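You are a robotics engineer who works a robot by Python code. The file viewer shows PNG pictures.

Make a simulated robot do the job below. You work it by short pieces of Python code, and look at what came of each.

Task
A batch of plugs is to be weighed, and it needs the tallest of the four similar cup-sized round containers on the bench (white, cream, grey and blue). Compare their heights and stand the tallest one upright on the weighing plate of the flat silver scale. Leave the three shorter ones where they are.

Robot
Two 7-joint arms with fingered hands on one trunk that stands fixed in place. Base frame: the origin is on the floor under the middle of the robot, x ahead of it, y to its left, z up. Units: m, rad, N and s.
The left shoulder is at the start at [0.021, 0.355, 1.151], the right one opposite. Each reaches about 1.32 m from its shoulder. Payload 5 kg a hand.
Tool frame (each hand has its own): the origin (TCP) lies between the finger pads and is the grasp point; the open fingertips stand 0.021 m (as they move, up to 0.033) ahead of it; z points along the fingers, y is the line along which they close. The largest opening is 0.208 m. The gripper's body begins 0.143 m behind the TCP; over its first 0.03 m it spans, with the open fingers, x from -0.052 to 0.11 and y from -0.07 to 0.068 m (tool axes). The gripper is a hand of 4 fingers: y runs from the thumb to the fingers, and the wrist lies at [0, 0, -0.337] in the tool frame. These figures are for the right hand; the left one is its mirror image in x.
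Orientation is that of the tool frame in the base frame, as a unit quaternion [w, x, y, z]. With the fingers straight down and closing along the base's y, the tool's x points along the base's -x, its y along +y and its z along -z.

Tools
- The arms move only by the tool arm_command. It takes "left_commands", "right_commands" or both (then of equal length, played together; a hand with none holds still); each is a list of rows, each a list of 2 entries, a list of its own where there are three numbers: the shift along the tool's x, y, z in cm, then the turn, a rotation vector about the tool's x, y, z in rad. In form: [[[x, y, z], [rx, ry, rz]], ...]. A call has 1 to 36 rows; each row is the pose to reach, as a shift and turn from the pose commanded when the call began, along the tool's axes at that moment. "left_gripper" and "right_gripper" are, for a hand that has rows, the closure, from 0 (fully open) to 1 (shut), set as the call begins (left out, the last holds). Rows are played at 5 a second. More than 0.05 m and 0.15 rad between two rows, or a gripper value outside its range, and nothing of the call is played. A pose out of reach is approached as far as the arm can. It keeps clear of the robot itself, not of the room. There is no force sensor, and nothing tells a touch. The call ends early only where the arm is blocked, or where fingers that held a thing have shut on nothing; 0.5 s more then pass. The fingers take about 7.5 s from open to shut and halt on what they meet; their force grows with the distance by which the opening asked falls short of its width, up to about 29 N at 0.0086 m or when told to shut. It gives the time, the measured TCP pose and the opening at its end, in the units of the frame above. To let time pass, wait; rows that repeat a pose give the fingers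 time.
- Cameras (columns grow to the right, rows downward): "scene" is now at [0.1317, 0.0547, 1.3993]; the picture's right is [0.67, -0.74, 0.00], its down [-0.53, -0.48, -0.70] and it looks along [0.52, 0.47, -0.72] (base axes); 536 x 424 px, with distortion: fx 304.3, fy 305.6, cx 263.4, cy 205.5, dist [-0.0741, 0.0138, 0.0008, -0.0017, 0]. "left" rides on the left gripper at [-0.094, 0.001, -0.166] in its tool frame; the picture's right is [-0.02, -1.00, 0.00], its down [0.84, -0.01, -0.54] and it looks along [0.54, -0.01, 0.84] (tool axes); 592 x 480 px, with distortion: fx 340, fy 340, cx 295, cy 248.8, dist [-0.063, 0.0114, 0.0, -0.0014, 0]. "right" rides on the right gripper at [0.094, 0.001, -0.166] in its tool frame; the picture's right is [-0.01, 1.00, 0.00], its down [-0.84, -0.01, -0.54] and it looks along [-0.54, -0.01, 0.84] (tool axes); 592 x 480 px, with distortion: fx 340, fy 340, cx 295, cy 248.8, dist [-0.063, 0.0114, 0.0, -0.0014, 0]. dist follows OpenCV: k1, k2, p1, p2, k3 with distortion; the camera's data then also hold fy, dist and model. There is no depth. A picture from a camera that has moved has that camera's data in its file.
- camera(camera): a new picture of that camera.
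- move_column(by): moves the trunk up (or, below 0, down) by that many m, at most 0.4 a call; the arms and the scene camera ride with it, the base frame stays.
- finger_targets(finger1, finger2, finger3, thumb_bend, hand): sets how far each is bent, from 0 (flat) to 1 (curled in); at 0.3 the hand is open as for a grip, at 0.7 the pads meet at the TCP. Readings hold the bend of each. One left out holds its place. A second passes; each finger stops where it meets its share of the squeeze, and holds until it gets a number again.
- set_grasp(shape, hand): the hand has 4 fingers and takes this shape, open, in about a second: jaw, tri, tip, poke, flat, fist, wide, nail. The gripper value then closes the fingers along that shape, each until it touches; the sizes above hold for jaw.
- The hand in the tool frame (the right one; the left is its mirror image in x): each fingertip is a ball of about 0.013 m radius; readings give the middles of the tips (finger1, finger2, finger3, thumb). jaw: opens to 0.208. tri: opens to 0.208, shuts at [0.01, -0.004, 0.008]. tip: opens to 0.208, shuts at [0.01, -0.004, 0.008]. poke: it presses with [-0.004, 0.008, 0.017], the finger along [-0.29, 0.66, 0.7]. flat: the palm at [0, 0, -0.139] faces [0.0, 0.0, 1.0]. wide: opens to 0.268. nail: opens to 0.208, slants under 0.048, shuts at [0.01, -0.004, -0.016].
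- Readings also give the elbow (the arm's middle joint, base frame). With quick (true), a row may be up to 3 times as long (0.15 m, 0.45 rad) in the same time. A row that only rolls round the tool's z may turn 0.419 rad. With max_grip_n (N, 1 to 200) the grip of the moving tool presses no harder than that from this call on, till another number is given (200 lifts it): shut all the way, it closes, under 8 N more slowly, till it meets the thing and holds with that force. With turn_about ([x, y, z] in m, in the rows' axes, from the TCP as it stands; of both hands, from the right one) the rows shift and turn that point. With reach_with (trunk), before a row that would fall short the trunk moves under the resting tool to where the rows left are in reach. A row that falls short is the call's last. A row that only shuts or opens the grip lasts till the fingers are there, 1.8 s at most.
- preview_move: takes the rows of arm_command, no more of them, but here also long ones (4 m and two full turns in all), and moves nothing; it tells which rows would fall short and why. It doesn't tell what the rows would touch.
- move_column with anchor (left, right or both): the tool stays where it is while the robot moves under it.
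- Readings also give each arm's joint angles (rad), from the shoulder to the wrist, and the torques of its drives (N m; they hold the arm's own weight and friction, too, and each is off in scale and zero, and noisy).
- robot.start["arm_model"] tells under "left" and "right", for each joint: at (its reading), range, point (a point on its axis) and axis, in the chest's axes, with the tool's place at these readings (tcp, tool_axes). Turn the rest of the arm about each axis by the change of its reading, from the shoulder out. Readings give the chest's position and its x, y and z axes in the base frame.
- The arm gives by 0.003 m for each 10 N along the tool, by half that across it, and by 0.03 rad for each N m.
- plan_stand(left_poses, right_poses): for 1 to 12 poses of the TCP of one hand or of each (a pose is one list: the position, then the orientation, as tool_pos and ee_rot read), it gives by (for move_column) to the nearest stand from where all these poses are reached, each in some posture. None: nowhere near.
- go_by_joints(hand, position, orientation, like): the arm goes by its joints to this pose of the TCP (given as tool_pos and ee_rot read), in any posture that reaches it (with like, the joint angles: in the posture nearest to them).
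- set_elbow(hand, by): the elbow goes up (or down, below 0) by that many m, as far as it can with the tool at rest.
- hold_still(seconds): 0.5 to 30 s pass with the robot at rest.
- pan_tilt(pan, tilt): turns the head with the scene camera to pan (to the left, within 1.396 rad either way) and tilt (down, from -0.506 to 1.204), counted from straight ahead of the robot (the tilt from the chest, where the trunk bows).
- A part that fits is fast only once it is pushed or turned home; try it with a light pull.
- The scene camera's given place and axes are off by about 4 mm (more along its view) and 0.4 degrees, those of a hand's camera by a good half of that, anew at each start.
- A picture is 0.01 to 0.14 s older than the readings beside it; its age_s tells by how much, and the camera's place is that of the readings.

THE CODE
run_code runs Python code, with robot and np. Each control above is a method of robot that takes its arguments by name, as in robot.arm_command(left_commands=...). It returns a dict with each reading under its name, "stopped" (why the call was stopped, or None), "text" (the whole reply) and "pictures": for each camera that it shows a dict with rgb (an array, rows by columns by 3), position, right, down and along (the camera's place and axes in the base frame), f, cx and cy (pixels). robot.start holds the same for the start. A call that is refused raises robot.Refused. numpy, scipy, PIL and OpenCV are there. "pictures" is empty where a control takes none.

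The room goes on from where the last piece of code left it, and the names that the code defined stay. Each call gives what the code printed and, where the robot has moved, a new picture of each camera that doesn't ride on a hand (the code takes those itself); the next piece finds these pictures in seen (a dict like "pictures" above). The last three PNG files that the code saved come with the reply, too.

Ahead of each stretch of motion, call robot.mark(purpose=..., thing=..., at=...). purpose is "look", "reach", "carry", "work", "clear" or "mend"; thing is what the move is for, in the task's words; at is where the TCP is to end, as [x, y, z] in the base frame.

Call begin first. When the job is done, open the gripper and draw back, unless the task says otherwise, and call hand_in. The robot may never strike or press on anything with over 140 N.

Request:
begin()

```text
The code runs in /workdir/runs/start0.
time: 0.0
left_tool_pos: [0.4806, 0.6129, 1.0051]
left_ee_rot: [0.0, -0.226, 0.974, 0.001]
left_width: 0.2078
left_shape: jaw
left_bend: [0.3, 0.3, 0.3, 0.3]
left_fingertips: [[-0.0289, 0.1169, 0.0077], [0.0297, 0.1168, 0.0082], [0.0293, -0.1163, 0.0075], [-0.0295, -0.1171, 0.0076]]
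left_joint angles: [-0.056, 1.881, 0.278, 2.082, -1.196, 1.599, -0.546]
left_joint torques: [27.59, 42.96, 22.64, -9.05, 0.05, 0.12, -0.26]
left_elbow: [0.0669, 0.8368, 1.3154]
right_tool_pos: [0.6737, -0.0009, 1.0442]
right_ee_rot: [0.0, -0.226, 0.974, 0.0]
right_width: 0.2079
right_shape: jaw
right_bend: [0.3, 0.3, 0.3, 0.3]
right_fingertips: [[0.0299, 0.1163, 0.0087], [-0.0286, 0.1163, 0.0084], [-0.029, -0.1166, 0.0091], [0.0283, -0.1174, 0.0078]]
right_joint angles: [1.958, 0.223, -1.635, 1.463, -1.199, 1.634, 2.356]
right_joint torques: [64.65, 6.83, 28.06, -13.85, 0.39, 0.46, 1.03]
right_elbow: [0.4926, -0.433, 1.3399]
trunk travel left (down, up): [-0.529, 0.092]
chest position: [0.0012, 0.0, 1.1507]
chest axes: [[1.0, 0.0, -0.0026], [0.0, 1.0, 0.0], [0.0026, 0.0, 1.0]]
head pan, tilt: [0.735, 0.798]
at 0 s; pictures: scene
```

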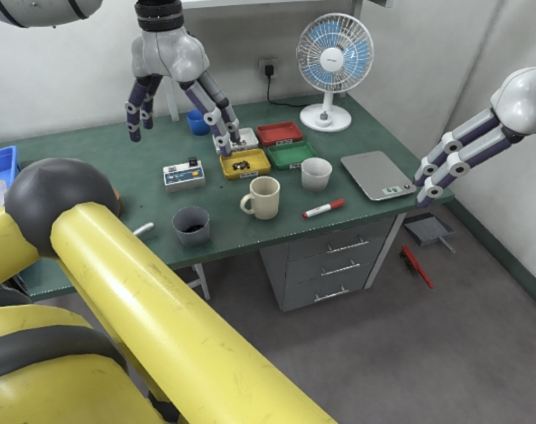

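```python
from PIL import Image
import cv2, json
print(robot.start.keys())
print(json.dumps(robot.start['arm_model'],default=str))
P0={}
for c in ['scene','left','right']:
    r=robot.camera(camera=c)
    p=r['pictures'][c]; P0[c]=p
    print(c,{k:v for k,v in p.items() if k!='rgb'})
    im=Image.fromarray(p['rgb']); im=im.resize((im.width*2,im.height*2),Image.LANCZOS); im.save(c+'0.png')
```

```text
dict_keys(['stopped', 'text', 'time', 'left_tool_pos', 'left_ee_rot', 'left_width', 'left_shape', 'left_bend', 'left_fingertips', 'left_joint angles', 'left_joint torques', 'left_elbow', 'right_tool_pos', 'right_ee_rot', 'right_width', 'right_shape', 'right_bend', 'right_fingertips', 'right_joint angles', 'right_joint torques', 'right_elbow', 'trunk travel left (down, up)', 'chest position', 'chest axes', 'head pan, tilt', 'pictures', 'arm_model'])
{"left": {"at": [-0.05533, 1.88181, 0.27698, 2.082, -1.19573, 1.59925, -0.54699], "range": [[-1.15192, 2.96706], [-0.40143, 2.56563], [-2.56563, 2.56563], [0.03491, 2.51327], [-2.86234, 2.86234], [-2.00713, 2.00713], [-3.00197, 3.00197]], "point": [[0.02, 0.2686, 0.0], [0.02, 0.3553, 0.0], [0.0226, 0.5009, 0.0467], [0.0649, 0.8374, 0.1634], [0.2099, 0.7856, 0.1817], [0.4792, 0.6133, 0.1915], [0.4793, 0.6133, 0.1365]], "axis": [[0.0, -1.0, 0.0], [0.9985, 0.0, -0.0553], [-0.0169, -0.952, -0.3055], [0.2224, 0.2943, -0.9295], [-0.8419, 0.5388, -0.0308], [0.539, 0.8423, 0.0015], [-0.0028, 0.0, 1.0]], "slides": [false, false, false, false, false, false, false], "tcp": [0.4802, 0.6133, -0.1456], "tool_axes": [[-0.8985, -0.4391, -0.0026], [-0.4391, 0.8985, -0.0013], [0.0028, 0.0, -1.0]]}, "right": {"at": [1.95878, 0.22305, -1.63468, 1.46276, -1.19939, 1.63398, 2.35654], "range": [[-1.15192, 2.96706], [-0.40143, 2.56563], [-2.56563, 2.56563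], [0.03491, 2.51327], [-2.86234, 2.86234], [-2.00713, 2.00713], [-3.00197, 3.00197]], "point": [[0.02, -0.2686, 0.0], [0.02, -0.3553, 0.0], [0.1581, -0.3891, 0.0564], [0.4886, -0.4318, 0.1889], [0.5699, -0.3018, 0.2121], [0.6736, 0.0, 0.2326], [0.6738, 0.0, 0.1776]], "axis": [[0.0, -1.0, 0.0], [0.3784, 0.0, -0.9257], [0.9027, -0.2211, 0.369], [-0.3645, 0.0623, 0.9291], [0.3245, 0.9437, 0.0641], [-0.9456, 0.3253, -0.0022], [0.0024, 0.0002, -1.0]], "slides": [false, false, false, false, false, false, false], "tcp": [0.6744, 0.0001, -0.1045], "tool_axes": [[-0.8988, -0.4383, -0.0022], [-0.4383, 0.8988, -0.0009], [0.0024, 0.0002, -1.0]]}}
scene {'position': array([0.1317, 0.0547, 1.3993]), 'right': array([ 0.6706, -0.7419,  0.    ]), 'down': array([-0.531 , -0.48  , -0.6983]), 'along': array([ 0.5181,  0.4683, -0.7158]), 'f': 304.3, 'cx': 263.4, 'cy': 205.5, 'fy': 305.6, 'dist': array([-0.0741,  0.0138,  0.0008, -0.0017,  0.    ]), 'model': 'radial', 'age_s': 0.042}
left {'position': array([0.5625, 0.6579, 1.1684]), 'right': array([ 4.506e-01, -8.928e-01, -4.000e-04]), 'down': array([-0.7525, -0.38  ,  0.538 ]), 'along': array([-0.4804, -0.2421, -0.843 ]), 'f': 340.0, 'cx': 295.0, 'cy': 248.8, 'fy': 340.0, 'dist': array([-0.063 ,  0.0114,  0.    , -0.0014,  0.    ]), 'model': 'radial', 'age_s': 0.02}
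right {'position': array([ 0.5882, -0.0402,  1.2099]), 'right': array([-4.258e-01,  9.048e-01,  2.000e-04]), 'down': array([0.7627, 0.3588, 0.5381]), 'along': array([ 0.4868,  0.2293, -0.8429]), 'f': 340.0, 'cx': 295.0, 'cy': 248.8, 'fy': 340.0, 'dist': array([-0.063 ,  0.0114,  0.    , -0.0014,  0.    ]), 'model': 'radial', 'age_s': 0.029}
at 0 s; pictures: scene0.png, left0.png, right0.png
```

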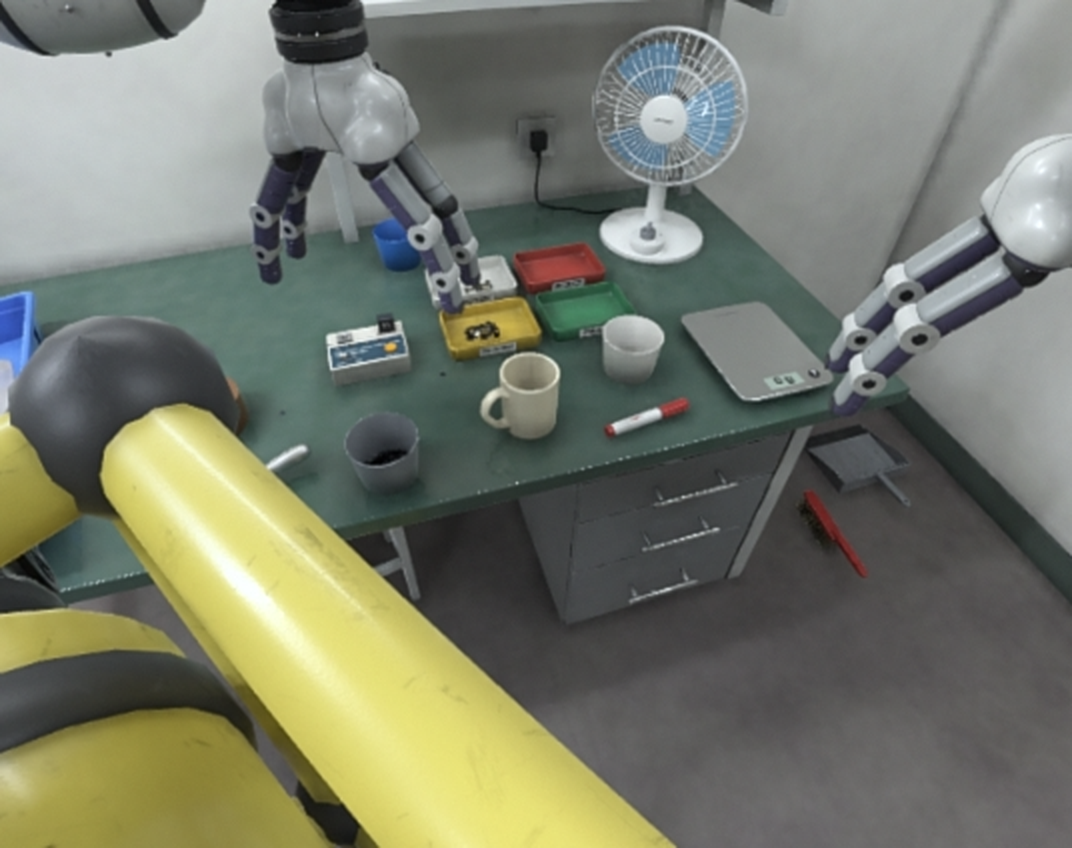

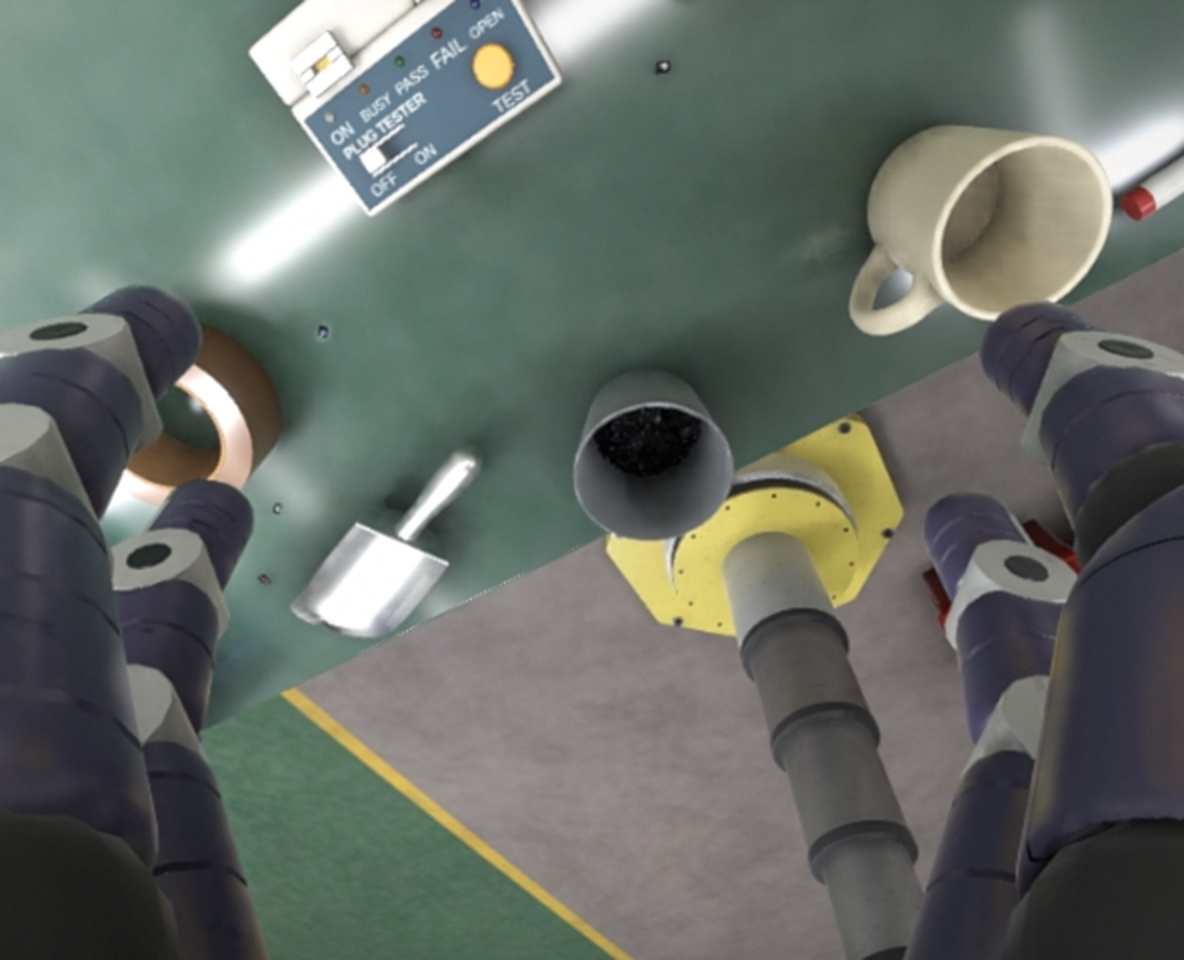

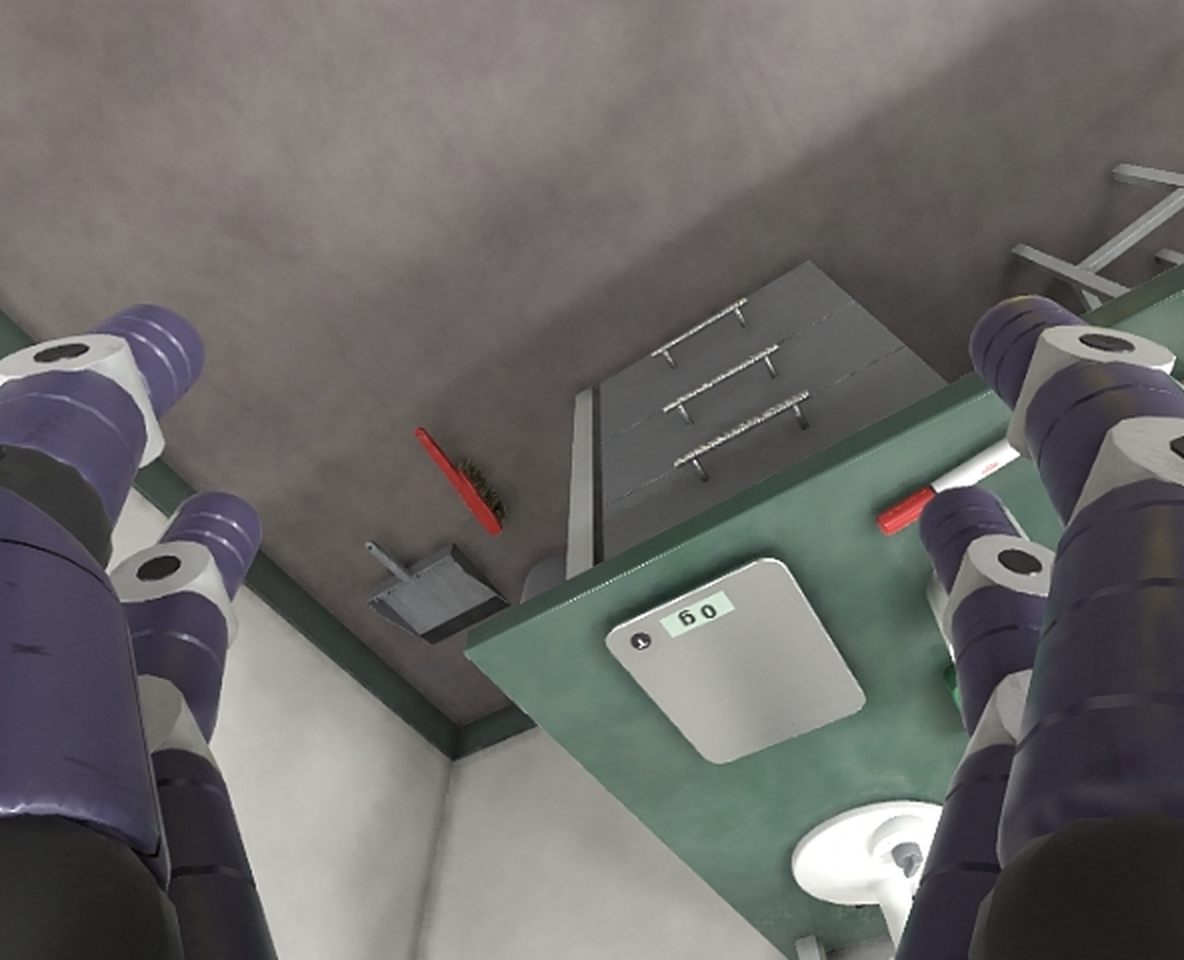

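```python
def Kd(p): return np.array([[p['f'],0,p['cx']],[0,p.get('fy',p['f']),p['cy']],[0,0,1.]]), np.array(p['dist'],float)
def Rm(p): return np.stack([p['right'],p['down'],p['along']],1)
def ray(p,u,v):
    K,d=Kd(p)
    xy=cv2.undistortPointsIter(np.array([[[u,v]]],float),K,d,None,None,(3,100,1e-10))[0,0]
    r=Rm(p)@np.array([xy[0],xy[1],1.]); return r/np.linalg.norm(r)
def onz(p,u,v,z):
    r=ray(p,u,v); return p['position']+r*(z-p['position'][2])/r[2]
def proj(p,X):
    X=np.atleast_2d(X).astype(float); K,d=Kd(p)
    c=(X-p['position'])@Rm(p)
    return cv2.projectPoints(c,np.zeros(3),np.zeros(3),K,d)[0][:,0]
def tri(obs):
    A=np.zeros((3,3));b=np.zeros(3)
    for p,u,v in obs:
        r=ray(p,u,v);M=np.eye(3)-np.outer(r,r);A+=M;b+=M@p['position']
    X=np.linalg.solve(A,b)
    return X,[ (proj(p,X)[0]-[u,v]).round(1) for p,u,v in obs]
from PIL import ImageDraw
def crop(p,box,s,name=None,grid=10,rgb=None):
    im=Image.fromarray(p['rgb'] if rgb is None else rgb).crop(box); im=im.resize((im.width*s,im.height*s),Image.BICUBIC)
    d=ImageDraw.Draw(im)
    if grid:
        for u in range((box[0]//grid+1)*grid,box[2],grid):
            x=(u-box[0]+.5)*s; d.line([x,0,x,8],fill=(255,0,0)); d.text((x+2,8),str(u),fill=(255,255,0))
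        for v in range((box[1]//grid+1)*grid,box[3],grid):
            y=(v-box[1]+.5)*s; d.line([0,y,8,y],fill=(255,0,0)); d.text((10,y-5),str(v),fill=(255,255,0))
    if name: im.save(name)
    return im
acc=[robot.camera(camera='scene')['pictures']['scene']['rgb'].astype(float) for i in range(6)]
S=dict(P0['scene']); S['rgb']=np.mean(acc,0).round().astype(np.uint8)
L=P0['left'];R=P0['right']
crop(S,(160,150,290,260),9,'a.png')
crop(S,(290,135,440,235),8,'b.png')
crop(S,(170,95,240,150),14,'c.png')
```

```text
at 0 s; pictures: a.png, b.png, c.png
```

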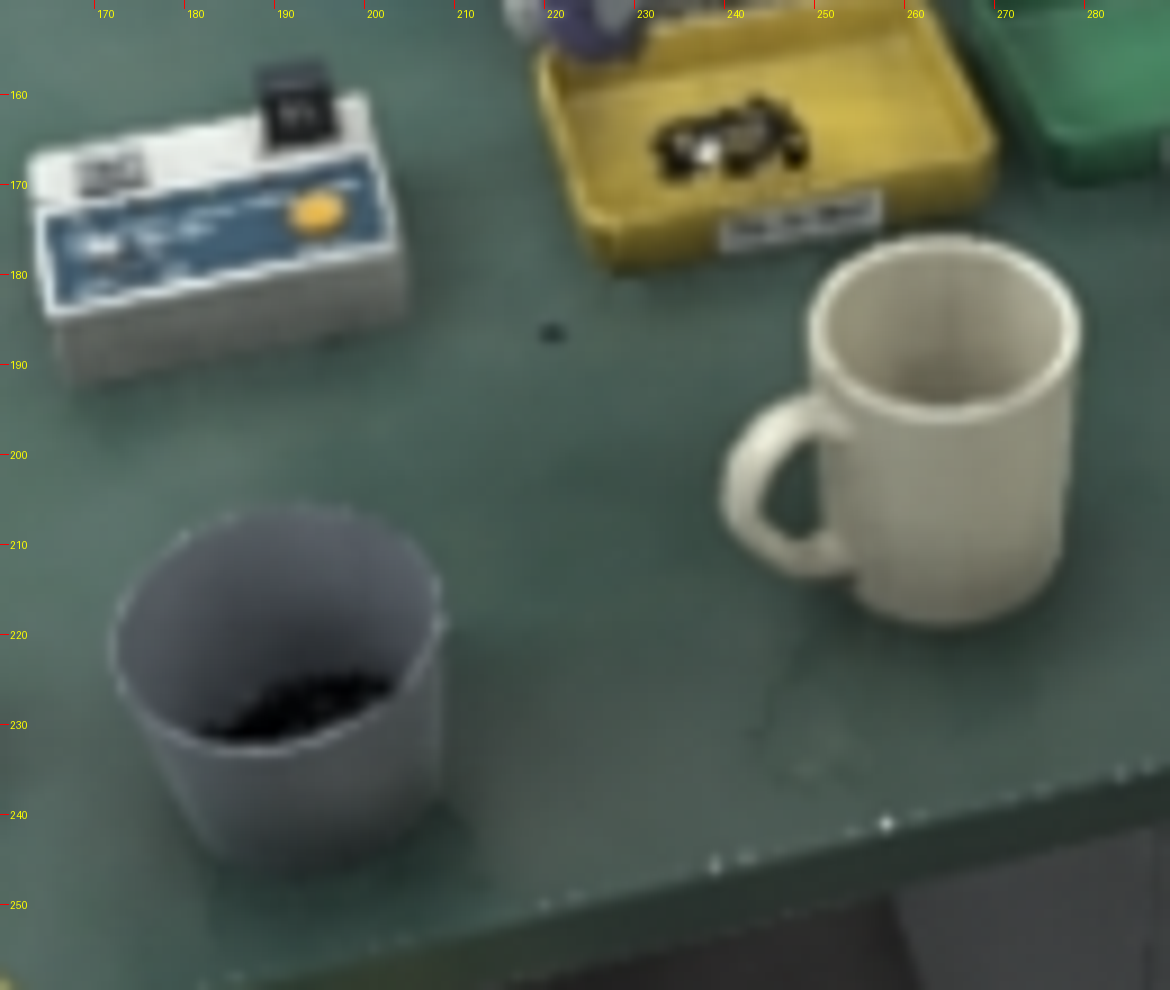

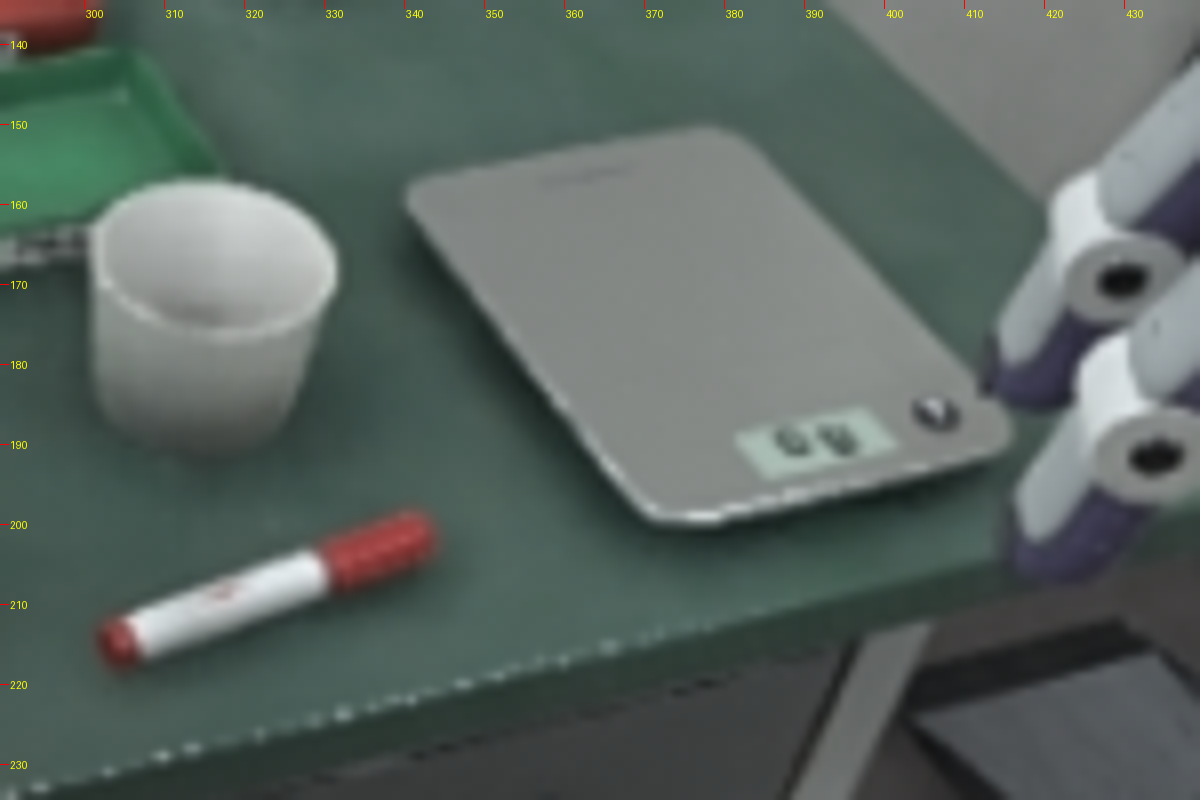

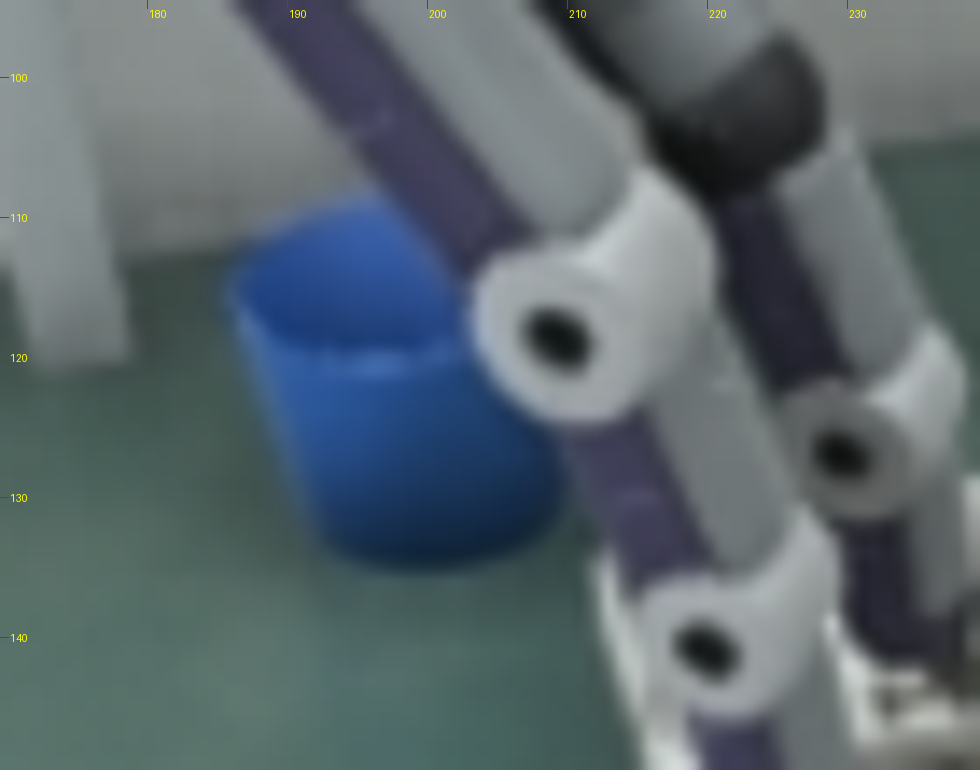

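```python
def A_(x,y): return (160+x/9-.5,150+y/9-.5)
def B_(x,y): return (290+x/8-.5,135+y/8-.5)
def C_(x,y): return (170+x/14-.5,95+y/14-.5)
def H_(x,y): return (x/2-.5,y/2-.5)
print('plug',tri([(S,*A_(552,333)),(L,*H_(663,67))]))
print('test btn',tri([(S,*A_(317,212)),(L,*H_(493,65))]))
print('marker end',tri([(S,*B_(118,641)),(L,*H_(1137,203))]))
print('tare',tri([(S,*B_(936,412)),(R,*H_(640,641))]))
print('disp',tri([(S,*B_(735,434)),(R,*H_(735,609))]))
print('disp',tri([(S,*B_(765,479)),(R,*H_(723,591))]))
print('disp',tri([(S,*B_(902,451)),(R,*H_(660,620))]))
print('disp',tri([(S,*B_(868,407)),(R,*H_(671,638))]))
print('cap',tri([(S,*B_(430,530)),(R,*H_(884,524))]))
print('corner',tri([(S,*H_(910,388)),(R,*H_(466,653))]))
print('mugrim',tri([(S,*A_(944,327)),(L,*H_(1022,228))]))
print('greyrim',tri([(S,*A_(279,628)),(L,*H_(653,470))]))
crop(L,(410,45,570,180),7,'a.png')
crop(L,(270,170,385,285),8,'b.png')
crop(R,(280,255,460,400),6,'c.png')
```

```text
plug (array([0.57713427, 0.62971056, 0.75356398]), [array([ 2.2, -0.5]), array([-5.9,  3.7])])
test btn (array([0.53987351, 0.70587339, 0.78754816]), [array([ 2.1, -0.1]), array([-5.9,  3.5])])
marker end (array([0.64782879, 0.35806427, 0.76635591]), [array([ 1.8, -1.2]), array([-6.2,  2.5])])
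tare (array([0.97648241, 0.19332525, 0.75088324]), [array([0.1, 0.2]), array([0.2, 0.4])])
disp (array([0.89959943, 0.24725814, 0.75837394]), [array([0., 0.]), array([0., 0.])])
disp (array([0.88752889, 0.22767514, 0.7558128 ]), [array([-0. , -0.2]), array([-0.1, -0.2])])
disp (array([0.9409127 , 0.19411038, 0.75520755]), [array([-0. , -0.2]), array([-0.1, -0.3])])
disp (array([0.9586851 , 0.21578885, 0.7527561 ]), [array([-0., -0.]), array([-0., -0.])])
cap (array([0.76798084, 0.30774047, 0.76167617]), [array([0., 0.]), array([0. , 0.1])])
corner (array([1.09285713, 0.05956708, 0.72018347]), [array([0.2, 0.6]), array([0.5, 0.9])])
mugrim (array([0.59431843, 0.46095161, 0.84924705]), [array([ 2.3, -1.3]), array([-8.3,  3.6])])
greyrim (array([0.39376108, 0.53639918, 0.81891219]), [array([ 2. , -0.1]), array([-3.7,  1.8])])
at 0 s; pictures: a.png, b.png, c.png
```

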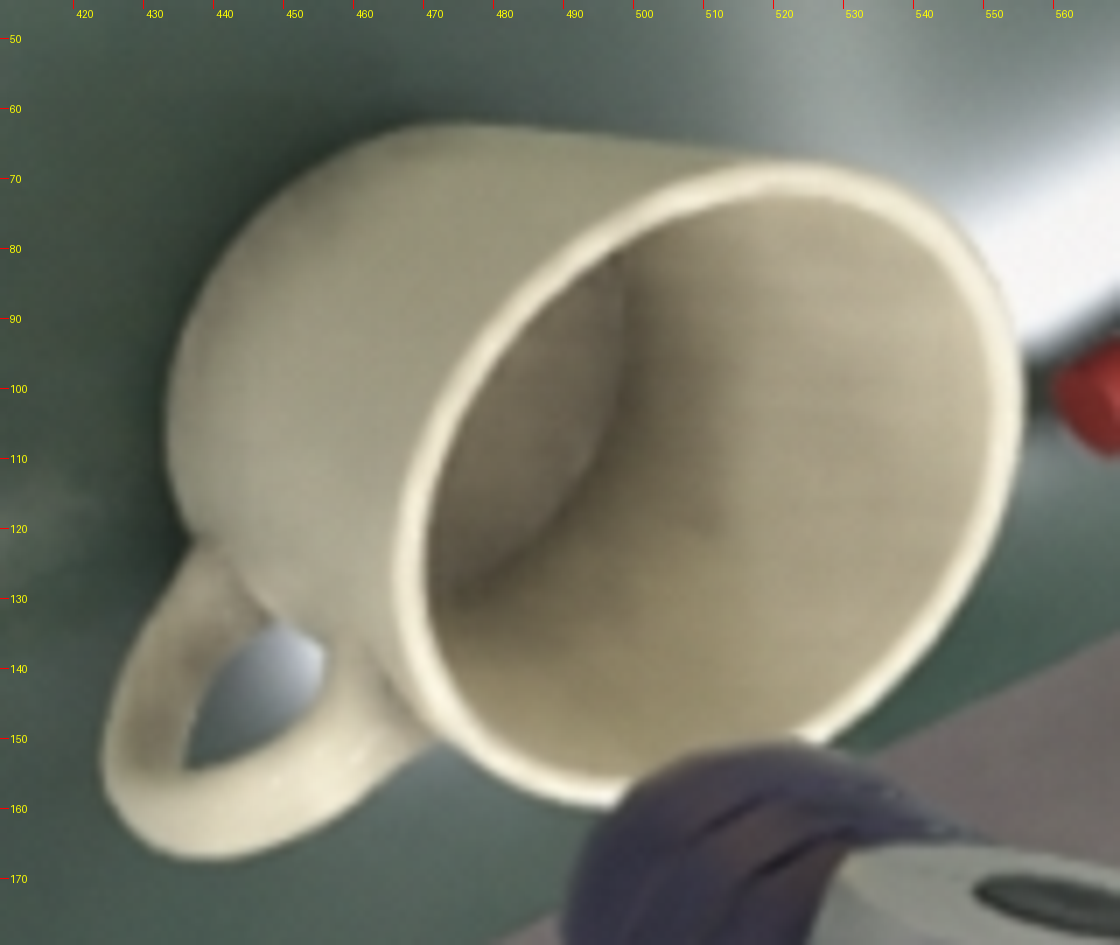

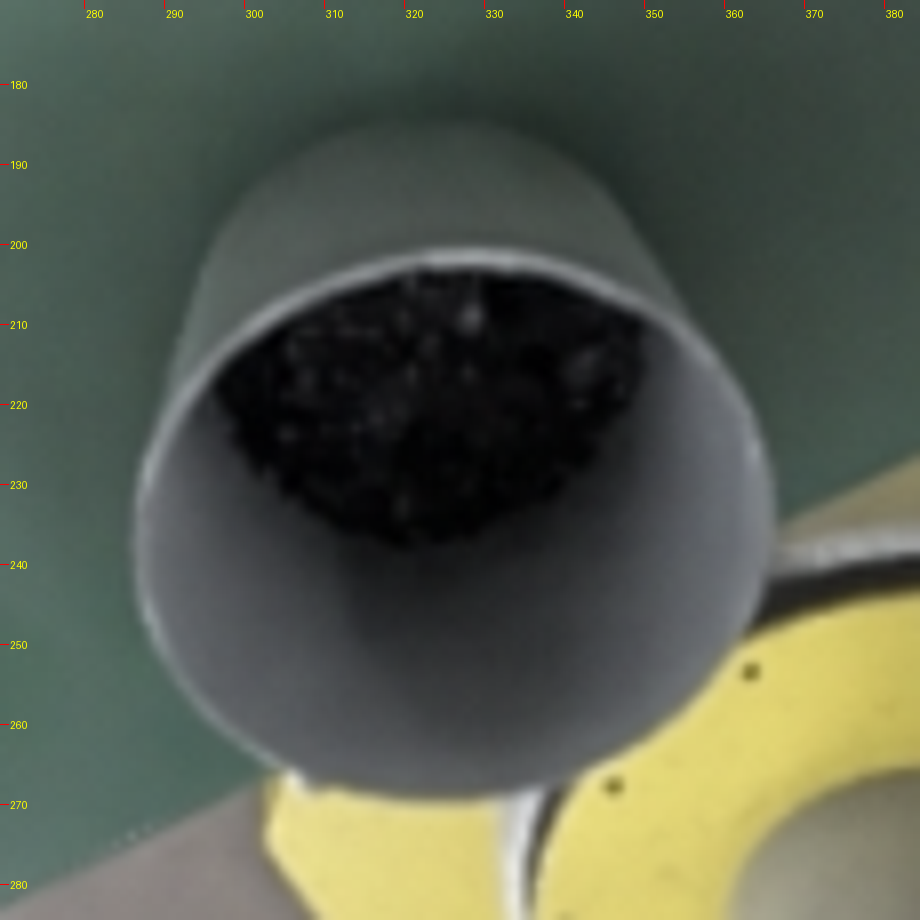

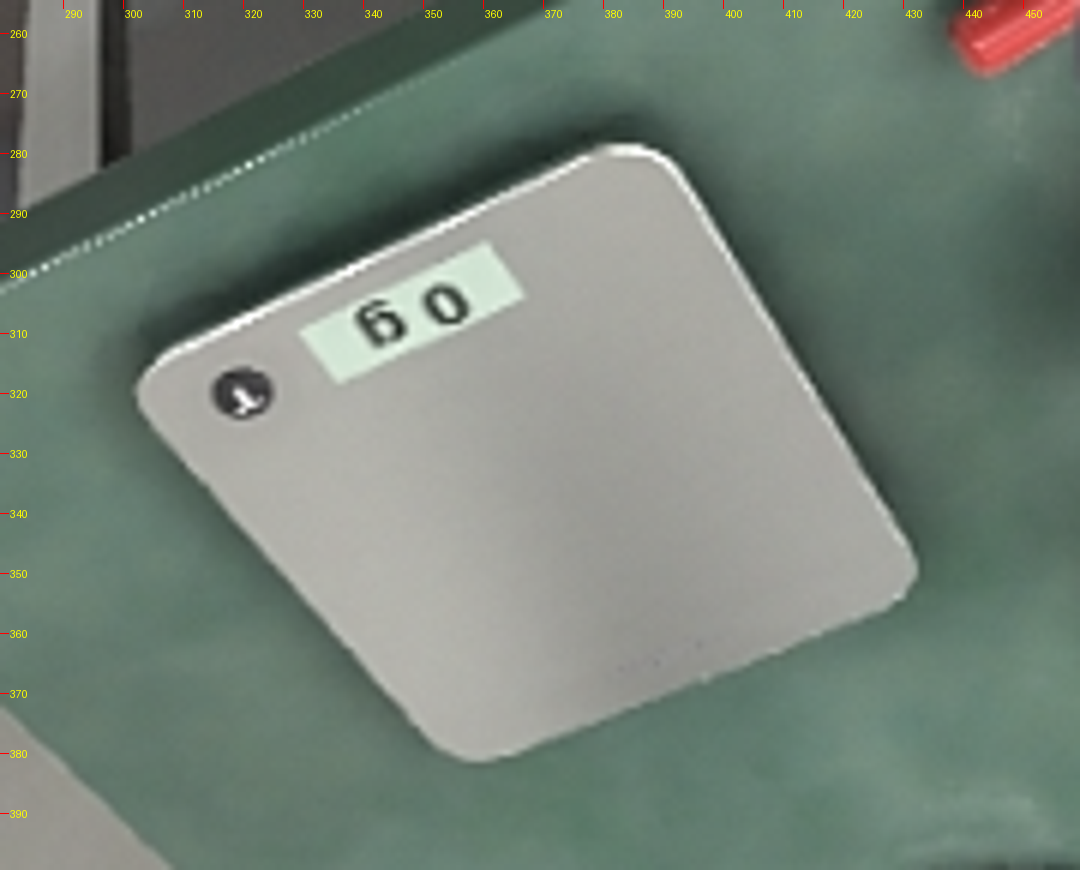

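```python
from scipy.optimize import least_squares
from scipy.spatial.transform import Rotation as Rot
def LA(x,y): return (410+x/7-.5,45+y/7-.5)
def LB(x,y): return (270+x/8-.5,170+y/8-.5)
def RC(x,y): return (280+x/6-.5,255+y/6-.5)
def adj(p,d):
    q=dict(p); Q=Rot.from_rotvec(d[3:]).as_matrix()
    q['position']=p['position']+d[:3]
    for k in ['right','down','along']: q[k]=Q@p[k]
    return q
th=np.linspace(0,2*np.pi,361)
def circ(c,r,z): return np.stack([c[0]+r*np.cos(th),c[1]+r*np.sin(th),np.full_like(th,z)],1)
def dpoly(P,pts):
    out=[]
    a=P[:-1];b=P[1:];ab=b-a
    for q in pts:
        q=np.array(q);t=np.clip(((q-a)*ab).sum(1)/(ab*ab).sum(1),0,1)
        e=q-(a+t[:,None]*ab);n=np.linalg.norm(e,axis=1);i=n.argmin()
        out.append(n[i]*np.sign(ab[i,0]*e[i,1]-ab[i,1]*e[i,0]))
    return np.array(out)
cups={
'cream':dict(rim=[A_(*q) for q in [(808,327),(944,233),(1081,327),(944,422),(846,262),(1040,260),(1042,394),(848,394)]],base=[A_(*q) for q in [(944,627),(880,611),(1010,611),(1050,577)]]),
'grey':dict(rim=[A_(*q) for q in [(110,645),(300,502),(447,615),(255,757),(182,534),(400,530),(390,708),(150,722)]],base=[A_(*q) for q in [(300,881),(225,858),(385,858),(432,812)]]),
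'white':dict(rim=[B_(*q) for q in [(89,250),(200,180),(338,268),(230,339),(135,195),(290,205),(130,310),(305,320)]],base=[B_(*q) for q in [(205,462),(130,443),(270,440),(100,410)]]),
'blue':dict(rim=[C_(*q) for q in [(226,290),(360,197),(270,228),(370,368),(280,352),(455,348)]],base=[C_(*q) for q in [(420,574),(340,556),(510,555),(555,520)]]),
}
def fitcup(Sx,c,zt):
    X=onz(Sx,*np.mean(c['rim'],0),zt+.08)
    f=lambda v:np.r_[dpoly(proj(Sx,circ(v[:2],v[2],zt+v[4])),c['rim']),dpoly(proj(Sx,circ(v[:2],v[3],zt)),c['base'])]
    s=least_squares(f,[X[0],X[1],.04,.035,.08],x_scale=.01)
    return s.x.round(4),np.abs(s.fun).max().round(2)
for k,c in cups.items(): print(k,fitcup(S,c,.745))
m_SL=[(A_(552,333),H_(663,67)),(A_(317,212),H_(493,65)),(B_(118,641),H_(1137,203))]
m_SR=[(B_(936,412),RC(242,393)),(B_(735,434),RC(525,296)),(B_(765,479),RC(488,240)),(B_(902,451),RC(298,331)),(B_(868,407),RC(337,384))]
edgeS=[A_(545,904),A_(715,866),A_(886,824),A_(1122,773),B_(165,756),B_(345,714),B_(610,648),B_(465,683),H_(70,589),H_(130,576)]
edgeL=[H_(400,634),H_(520,577),LB(135,836),LB(900,465),LA(1100,645),H_(230,716)]
edgeR=[RC(35,271),RC(250,163),RC(390,97),H_(470,652),H_(990,392)]
mugL=[LA(*q) for q in [(392,570),(780,160),(1025,400),(600,808),(480,320),(620,205),(940,210),(950,620),(860,720),(440,735)]]
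mugbL=[LA(*q) for q in [(166,420),(200,290),(290,185),(400,129)]]
greyL=[LB(*q) for q in [(133,540),(470,247),(777,510),(430,801),(240,330),(680,315),(210,725),(690,710)]]
def unpack(v):
    return adj(S,v[0:6]),adj(L,v[6:12]),adj(R,v[12:18])
def F(v):
    s,l,r=unpack(v);res=[]
    res+=[v[0:3]/.004,v[3:6]/.007,v[6:9]/.0025,v[9:12]/.005,v[12:15]/.0025,v[15:18]/.005]
    zt,zs=v[18],v[19]
    X=v[20:29].reshape(3,3)
    res+=[(proj(s,X)-[m[0] for m in m_SL]).ravel()/.4,(proj(l,X)-[m[1] for m in m_SL]).ravel()/.7,[(X[0,2]-zt-.002)/.002,(X[2,2]-zt-.009)/.002]]
    Y=np.c_[v[29:39].reshape(5,2),np.full(5,zs)]
    res+=[(proj(s,Y)-[m[0] for m in m_SR]).ravel()/.4,(proj(r,Y)-[m[1] for m in m_SR]).ravel()/.4]
    a,d=v[39:41];n=np.array([np.cos(a),np.sin(a)])
    for cam,E in [(s,edgeS),(l,edgeL),(r,edgeR)]:
        res.append([(onz(cam,*e,zt-.001)[:2]@n-d)/.0015 for e in E])
    m=v[41:46];g=v[46:50]
    res+=[dpoly(proj(s,circ(m[:2],m[2],m[3])),cups['cream']['rim'])/.4,dpoly(proj(l,circ(m[:2],m[2],m[3])),mugL)/.6]
    res+=[dpoly(proj(s,circ(m[:2],m[4],zt+.003)),cups['cream']['base'])/.6,dpoly(proj(l,circ(m[:2],m[4],zt+.003)),mugbL)/1.5]
    res+=[dpoly(proj(s,circ(g[:2],g[2],g[3])),cups['grey']['rim'])/.4,dpoly(proj(l,circ(g[:2],g[2],g[3])),greyL)/.6]
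    return np.concatenate([np.ravel(x) for x in res])
v0=np.r_[np.zeros(18),.745,.76,np.ravel([tri([(S,*a),(L,*b)])[0] for a,b in m_SL]),np.ravel([onz(S,*a,.756)[:2] for a,b in m_SR]),1.11,.58,.594,.461,.041,.849,.038,.394,.536,.043,.82]
sol=least_squares(F,v0,x_scale=.01);v=sol.x
np.set_printoptions(suppress=True,precision=4,linewidth=160)
print(sol.cost,len(sol.fun));print(v[:18].reshape(3,6));print('zt,zs',v[18:20],'edge',v[39:41],'mug',v[41:46],'grey',v[46:50])
sd=np.sqrt(np.diag(np.linalg.inv(sol.jac.T@sol.jac)));print(sd[18:20],sd[41:46])
print(sol.fun.round(1))
S2,L2,R2=unpack(v)
for k,c in cups.items(): print(k,fitcup(S2,c,v[18]))
```

```text
cream (array([0.5953, 0.4698, 0.0421, 0.0383, 0.0947]), np.float64(0.2))
grey (array([0.3925, 0.5434, 0.048 , 0.0379, 0.0716]), np.float64(0.35))
white (array([0.7852, 0.4271, 0.0477, 0.0384, 0.0716]), np.float64(0.22))
blue (array([0.7462, 0.9466, 0.0474, 0.0355, 0.0726]), np.float64(0.37))
15.768469288808665 115
[[ 0.0022  0.0004  0.0032  0.0002 -0.0019 -0.0121]
 [-0.0008  0.0001 -0.001   0.0025  0.0023  0.0033]
 [-0.0001 -0.0002 -0.0002 -0.0011 -0.0007  0.0014]]
zt,zs [0.7571 0.7784] edge [1.0158 0.5988] mug [0.5967 0.4584 0.041  0.8521 0.0386] grey [0.398  0.535  0.0471 0.8275]
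[0.004  0.0082] [0.0027 0.0023 0.0003 0.0033 0.0008]
[ 0.6  0.1  0.8  0.  -0.3 -1.7 -0.3  0.  -0.4  0.5  0.5  0.7 -0.  -0.1 -0.1 -0.2 -0.1  0.3  0.1 -0.3  0.1 -0.   0.1 -0.3 -0.1  0.1 -0.1  0.  -0.1  0.1 -0.3
 -0.3  0.3  0.4 -0.3  0.7  0.6 -0.1 -0.2 -1.  -0.4 -0.2  0.2  0.2 -0.1  0.3  0.3  0.  -0.2 -0.5 -0.2 -0.1  1.4  0.8  1.1 -0.3 -0.1 -0.6 -0.2 -0.1 -0.4 -1.1
  0.1 -0.6  0.3 -0.1 -0.3  0.2 -0.5 -0.7  0.1  0.4  0.6  0.3  0.8 -0.2  0.8  0.5  0.4  0.4  0.6 -1.  -0.6  0.3 -1.2  1.2  0.3 -0.9  0.4  0.7 -0.1  0.3 -0.1
 -0.  -0.2 -0.1  0.1 -0.   0.1 -0.3  0.5  0.7  1.   1.  -0.   0.5 -0.6 -0.3 -0.1 -0.7 -1.  -0.6  0.   1.  -0.1]
cream (array([0.598 , 0.4598, 0.0416, 0.0379, 0.0933]), np.float64(0.21))
grey (array([0.3982, 0.5345, 0.0474, 0.0374, 0.0707]), np.float64(0.35))
white (array([0.7852, 0.4154, 0.0472, 0.0379, 0.0707]), np.float64(0.23))
blue (array([0.7529, 0.9293, 0.0469, 0.035 , 0.0718]), np.float64(0.38))
at 0 s; pictures: none, as the robot has not moved
```

```python
zt,zs=v[18],v[19]
mug=np.array([.597,.4586])
print('handle',tri([(S2,*A_(738,485)),(L2,*LA(150,790))]))
for z in [.79,.80,.81]: 
    h=onz(L2,*LA(140,790),z); h2=onz(S2,*A_(735,490),z); print(z,h,np.degrees(np.arctan2(*(h[:2]-mug)[::-1])),h2,np.degrees(np.arctan2(*(h2[:2]-mug)[::-1])))
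for z in [.77,.778]:
    cs=np.array([onz(S2,*B_(*q),z) for q in [(392,183),(733,120),(1035,448),(660,535)]])
    cr=np.array([onz(R2,*RC(*q),z) for q in [(932,588),(462,775),(120,378),(650,122)]])
    print(cs,cs.mean(0));print(cr,cr.mean(0), np.linalg.norm(np.diff(cr,axis=0),axis=1))
print('fan base',onz(S2,*H_(652,236),zt+.01))
print('yellow tray',[onz(S2,*A_(*q),zt+.025) for q in [(600,225),(995,140)]])
print('marker',onz(S2,*B_(118,641),zt+.009),onz(S2,*B_(430,530),zt+.009))
def q2R(q): return Rot.from_quat([q[1],q[2],q[3],q[0]])
def R2q(r): q=r.as_quat(); return [q[3],q[0],q[1],q[2]]
def down(ax):
    a=np.radians(ax);x=np.array([np.cos(a),np.sin(a),0]);z=np.array([0,0,-1.]);return Rot.from_matrix(np.stack([x,np.cross(z,x),z],1))
print(q2R(robot.start['left_ee_rot']).as_matrix())
```

```text
handle (array([0.5294, 0.4823, 0.8186]), [array([-0.1,  0. ]), array([ 0.2, -0.1])])
0.79 [0.5258 0.4694 0.79  ] 171.34142538539024 [0.5468 0.5023 0.79  ] 138.95438863279992
0.8 [0.5268 0.4744 0.8   ] 167.29329720392005 [0.54  0.495 0.8  ] 147.40142838984002
0.81 [0.5277 0.4794 0.81  ] 163.26423639409666 [0.5333 0.4877 0.81  ] 155.42915324963954
[[0.9458 0.4227 0.77  ]
 [1.0921 0.3317 0.77  ]
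 [0.9702 0.1428 0.77  ]
 [0.826  0.2328 0.77  ]] [0.9585 0.2825 0.77  ]
[[0.9422 0.4275 0.77  ]
 [1.0894 0.3381 0.77  ]
 [0.969  0.1478 0.77  ]
 [0.823  0.2367 0.77  ]] [0.9559 0.2875 0.77  ] [0.1722 0.2252 0.1709]
[[0.9355 0.418  0.778 ]
 [1.08   0.3282 0.778 ]
 [0.9596 0.1417 0.778 ]
 [0.8173 0.2305 0.778 ]] [0.9481 0.2796 0.778 ]
[[0.9358 0.419  0.778 ]
 [1.0802 0.3312 0.778 ]
 [0.962  0.1443 0.778 ]
 [0.8188 0.2316 0.778 ]] [0.9492 0.2815 0.778 ] [0.1691 0.2211 0.1678]
fan base [1.1504 0.6086 0.7671]
yellow tray [array([0.6142, 0.6353, 0.7821]), array([0.7428, 0.5622, 0.7821])]
marker [0.6513 0.3554 0.7661] [0.7745 0.3007 0.7661]
[[-0.8978 -0.4404 -0.0005]
 [-0.4404  0.8978  0.0019]
 [-0.0005  0.0019 -1.    ]]
at 0 s; pictures: none, as the robot has not moved
```

```python
cmd={'p':np.array(robot.start['left_tool_pos']),'R':q2R(robot.start['left_ee_rot'])}
def rows_of(poses):
    return [[(cmd['R'].inv().apply(p-cmd['p'])*100).tolist(),(cmd['R'].inv()*r).as_rotvec().tolist()] for p,r in poses]
def ease(t): return t*t*(3-2*t)
def bez(pts,t):
    pts=[np.array(p,float) for p in pts]
    while len(pts)>1: pts=[a+(b-a)*t for a,b in zip(pts[:-1],pts[1:])]
    return pts[0]
def path(ctrl,R1,n):
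    rv=(cmd['R'].inv()*R1).as_rotvec()
    return [(bez([cmd['p']]+ctrl,ease(i/n)),cmd['R']*Rot.from_rotvec(rv*ease(i/n))) for i in range(1,n+1)]
def show(r):
    for k in ['stopped','time','left_tool_pos','left_ee_rot','left_width','left_bend','left_fingertips','left_joint angles','left_joint torques','left_elbow','chest position']: print(k,r.get(k))
def go(poses,**kw):
    r=robot.arm_command(left_commands=rows_of(poses),**kw)
    if r['stopped'] is None: cmd['p'],cmd['R']=np.array(poses[-1][0]),poses[-1][1]
    else: cmd['p'],cmd['R']=np.array(r['left_tool_pos']),q2R(r['left_ee_rot'])
    show(r);return r
Rg=down(161)
for a in [161,135]:
    wp=[(np.r_[mug,.91],Rg),(np.r_[mug,.83],Rg),(np.r_[mug,.95],Rg),(np.array([.957,.293,.95]),down(a)),(np.array([.957,.293,.845]),down(a)),(np.array([.957,.293,.99]),down(a))]
    print(robot.preview_move(left_commands=rows_of(wp))['text'])
```

```text
left hand would fall short: row 4, 5, 6 (row 4: joint 1, 2 at its end (1 is at the shoulder); short by 0.139 m and 0.0 rad; another posture of the arm reaches the last pose; with reach_with the robot looks for a place from which the rows are in reach)
left fingertips at the last pose, as now bent (base frame): [[1.022, 0.394, 0.982], [0.967, 0.413, 0.982], [0.891, 0.192, 0.982], [0.945, 0.173, 0.982]]
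left hand would fall short: row 4, 5, 6 (row 4: joint 1, 2 at its end (1 is at the shoulder); short by 0.139 m and 0.157 rad; another posture of the arm reaches the last pose; with reach_with the robot looks for a place from which the rows are in reach)
left fingertips at the last pose, as now bent (base frame): [[1.06, 0.355, 0.982], [1.019, 0.396, 0.982], [0.853, 0.231, 0.982], [0.894, 0.19, 0.982]]
at 0 s; pictures: scene
```

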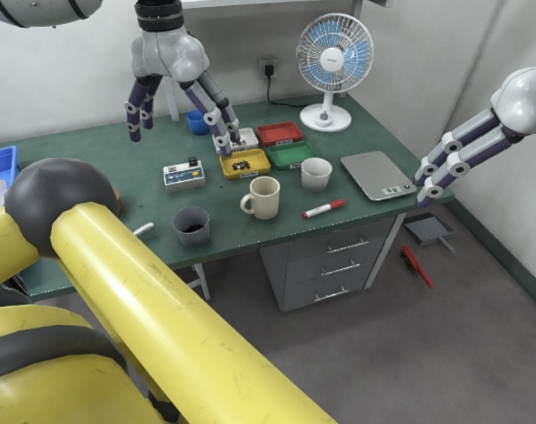

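```python
AM=robot.start['arm_model']['left']
q0=np.array(AM['at']);lim=np.array(AM['range']);PT=np.array(AM['point']);AX=np.array(AM['axis']);AX/=np.linalg.norm(AX,axis=1)[:,None]
Cp=np.array(robot.start['chest position']);CR=np.array(robot.start['chest axes']).T
TA=np.array(AM['tool_axes']).T
def fk(q):
    Rr=np.eye(3);t=np.zeros(3);pts=[]
    for i in range(7):
        pts.append(Rr@PT[i]+t)
        Q=Rot.from_rotvec(AX[i]*(q[i]-q0[i])).as_matrix()
        t=t+Rr@(PT[i]-Q@PT[i]);Rr=Rr@Q
    return Cp+CR@(Rr@AM['tcp']+t),CR@Rr@TA,np.array(pts)@CR.T+Cp
def ik(p,Rt,qs,w=1e-3,fix=None):
    def f(q):
        a,b,_=fk(q);r=np.r_[a-p,.3*(Rot.from_matrix(b)*Rt.inv()).as_rotvec(),w*(q-qs)]
        return r if fix is None else np.r_[r,q[fix[0]]-fix[1]]
    s=least_squares(f,np.clip(qs,lim[:,0]+1e-3,lim[:,1]-1e-3),bounds=(lim[:,0],lim[:,1]));return s.x,np.linalg.norm(s.fun[:6])
print(fk(q0))
hov=np.r_[mug,.94]
sols={}
for q1 in np.arange(-1.1,2.95,.25):
    qs=q0.copy();qs[0]=q1;qs[2]=.2-q1;qs[1]=1.5
    q,e=ik(hov,Rg,qs,fix=(0,q1))
    if e>2e-3: print(round(q1,2),'no',round(e,3));continue
    tr=[fk(q0+(q-q0)*t) for t in np.linspace(0,1,21)]
    T=np.array([a[0] for a in tr]);ln=T[0]+(T[-1]-T[0])*np.linspace(0,1,21)[:,None]
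    sols[round(q1,2)]=q
    print(q.round(2),'elbow',tr[-1][2][3].round(2),'dev',np.linalg.norm(T-ln,axis=1).max().round(3),'minz',T[:,2].min().round(3),'tilt',max(np.degrees(np.arccos(min(1,-a[1][2,2]))) for a in tr).round(1))
print('scale')
for z in [.845,.95]:
  for q1 in np.arange(.6,2.9,.3):
    q,e=ik(np.array([.957,.293,z]),Rg,np.array([q1,.3,-1.5,.7,-1.5,1.6,0]),fix=(0,q1))
    if e<2e-3: print(z,q.round(2),fk(q)[2][3].round(2))
```

```text
(array([0.481 , 0.6133, 1.0039]), array([[-0.8985, -0.4391,  0.0002],
       [-0.4391,  0.8985,  0.    ],
       [-0.0003, -0.0002, -1.    ]]), array([[0.0212, 0.2686, 1.1506],
       [0.0212, 0.3553, 1.1506],
       [0.0239, 0.5009, 1.1973],
       [0.0665, 0.8374, 1.3139],
       [0.2116, 0.7856, 1.3319],
       [0.4809, 0.6133, 1.341 ],
       [0.4809, 0.6133, 1.286 ]]))
[-1.1   2.05  1.26  1.99 -1.33  1.59 -1.04] elbow [0.26 0.79 1.26] dev 0.029 minz 0.94 tilt 3.7
[-0.85  2.11  0.94  1.99 -1.25  1.45 -1.08] elbow [0.25 0.78 1.32] dev 0.031 minz 0.94 tilt 2.7
[-0.6   2.26  0.58  1.99 -1.1   1.24 -1.17] elbow [0.24 0.74 1.41] dev 0.03 minz 0.94 tilt 1.5
-0.35 no 0.021
-0.1 no 0.089
0.15 no 0.14
0.4 no 0.127
0.65 no 0.086
0.9 no 0.049
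1.15 no 0.014
[ 1.4   1.07 -1.09  1.99 -1.51  1.91 -0.99] elbow [0.3  0.79 1.12] dev 0.1 minz 0.907 tilt 10.9
[ 1.65  1.11 -1.4   1.99 -1.44  1.78 -1.01] elbow [0.28 0.79 1.18] dev 0.093 minz 0.905 tilt 13.3
[ 1.9   1.11 -1.71  1.99 -1.37  1.66 -1.03] elbow [0.27 0.79 1.23] dev 0.085 minz 0.901 tilt 16.1
[ 2.15  1.07 -2.02  1.99 -1.3   1.53 -1.06] elbow [0.26 0.79 1.29] dev 0.078 minz 0.896 tilt 19.7
[ 2.4   0.98 -2.35  1.99 -1.2   1.37 -1.11] elbow [0.25 0.76 1.36] dev 0.117 minz 0.889 tilt 24.7
2.65 no 0.037
2.9 no 0.125
scale
0.845 [ 1.5   0.28 -1.27  0.76 -1.83  1.71 -1.46] [0.52 0.46 1.13]
0.845 [ 1.8   0.24 -2.14  0.76 -1.04  1.4  -1.5 ] [0.52 0.45 1.24]
0.95 [ 1.5   0.18 -0.84  0.69 -2.2   1.94 -1.55] [0.53 0.42 1.14]
0.95 [ 1.8   0.25 -1.82  0.69 -1.28  1.62 -1.49] [0.51 0.45 1.25]
at 0 s; pictures: none, as the robot has not moved
```

```python
hov=np.r_[mug,.97]
qh,e=ik(hov,Rg,sols[1.65],fix=(0,1.7));print(qh,e)
tips=np.array(robot.start['left_fingertips'])
for t in np.linspace(0,1,11):
    a,b,pts=fk(q0+(qh-q0)*t);T=a+tips@b.T
    print(round(t,1),a.round(3),'low tip',T[T[:,2].argmin()].round(3),'elbow',pts[3].round(2),'wrist',pts[5].round(2))
```

```text
[ 1.7     1.0961 -1.3999  1.9678 -1.4042  1.8083 -1.0057] 2.3328296038588216e-07
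0.0 [0.481 0.613 1.004] low tip [0.403 0.705 0.996] elbow [0.07 0.84 1.31] wrist [0.48 0.61 1.34]
0.1 [0.473 0.634 0.99 ] low tip [0.446 0.751 0.976] elbow [0.04 0.85 1.28] wrist [0.47 0.65 1.33]
0.2 [0.47  0.64  0.972] low tip [0.446 0.757 0.951] elbow [0.03 0.86 1.23] wrist [0.46 0.68 1.31]
0.3 [0.475 0.634 0.954] low tip [0.456 0.75  0.926] elbow [0.04 0.86 1.19] wrist [0.47 0.69 1.29]
0.4 [0.486 0.616 0.938] low tip [0.476 0.732 0.905] elbow [0.06 0.86 1.16] wrist [0.48 0.69 1.27]
0.5 [0.502 0.591 0.926] low tip [0.503 0.706 0.891] elbow [0.09 0.86 1.13] wrist [0.5  0.67 1.25]
0.6 [0.522 0.56  0.922] low tip [0.535 0.675 0.885] elbow [0.13 0.85 1.12] wrist [0.52 0.64 1.25]
0.7 [0.542 0.529 0.924] low tip [0.569 0.641 0.89 ] elbow [0.17 0.84 1.11] wrist [0.55 0.6  1.25]
0.8 [0.562 0.499 0.933] low tip [0.544 0.615 0.905] elbow [0.21 0.83 1.13] wrist [0.57 0.56 1.26]
0.9 [0.58  0.475 0.948] low tip [0.577 0.594 0.928] elbow [0.25 0.81 1.15] wrist [0.59 0.51 1.28]
1.0 [0.597 0.459 0.97 ] low tip [0.607 0.579 0.962] elbow [0.28 0.79 1.19] wrist [0.6  0.46 1.31]
at 0 s; pictures: none, as the robot has not moved
```

```python
robot.mark(purpose='reach',thing='cream container (the tallest)',at=[float(mug[0]),float(mug[1]),.83])
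r=robot.go_by_joints(hand='left',position=hov.tolist(),orientation=[float(x) for x in R2q(Rg)],like=qh.tolist())
show(r)
cmd['p'],cmd['R']=hov.copy(),Rg
L1=robot.camera(camera='left')['pictures']['left']
def overlay(p,curves,name,s=2):
    im=Image.fromarray(p['rgb']);im=im.resize((im.width*s,im.height*s),Image.BICUBIC);d=ImageDraw.Draw(im)
    for c in curves:
        for u,w in (proj(p,c)[::6]+.5)*s: d.ellipse([u-1,w-1,u+1,w+1],fill=(255,0,0))
    im.save(name)
overlay(L1,[circ(mug,.041,.852),circ(mug,.038,zt)],'a.png')
wp=[(np.r_[mug,.83],Rg),(np.r_[mug,.95],Rg),(np.array([.957,.293,.95]),Rg),(np.array([.957,.293,.845]),Rg),(np.array([.957,.293,.99]),Rg)]
print(robot.preview_move(left_commands=rows_of(wp))['text'])
```

```text
stopped None
time 7.6
left_tool_pos [0.5979, 0.4585, 0.9705]
left_ee_rot [0.001, 0.164, 0.986, 0.0]
left_width 0.2079
left_bend [0.3, 0.3, 0.3, 0.3]
left_fingertips [[-0.0289, 0.1169, 0.0077], [0.0297, 0.1168, 0.0082], [0.0293, -0.1163, 0.0075], [-0.0295, -0.1171, 0.0076]]
left_joint angles [1.67, 1.091, -1.356, 1.963, -1.41, 1.831, -0.998]
left_joint torques [45.46, -2.24, 24.34, -3.16, 0.09, -0.01, -0.36]
left_elbow [0.2833, 0.7882, 1.182]
chest position [0.0006, -0.0002, 1.1478]
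every row is in reach
left fingertips at the last pose, as now bent (base frame): [[1.023, 0.394, 0.982], [0.968, 0.413, 0.982], [0.891, 0.192, 0.982], [0.946, 0.173, 0.982]]
at 8 s; pictures: scene, a.png
```

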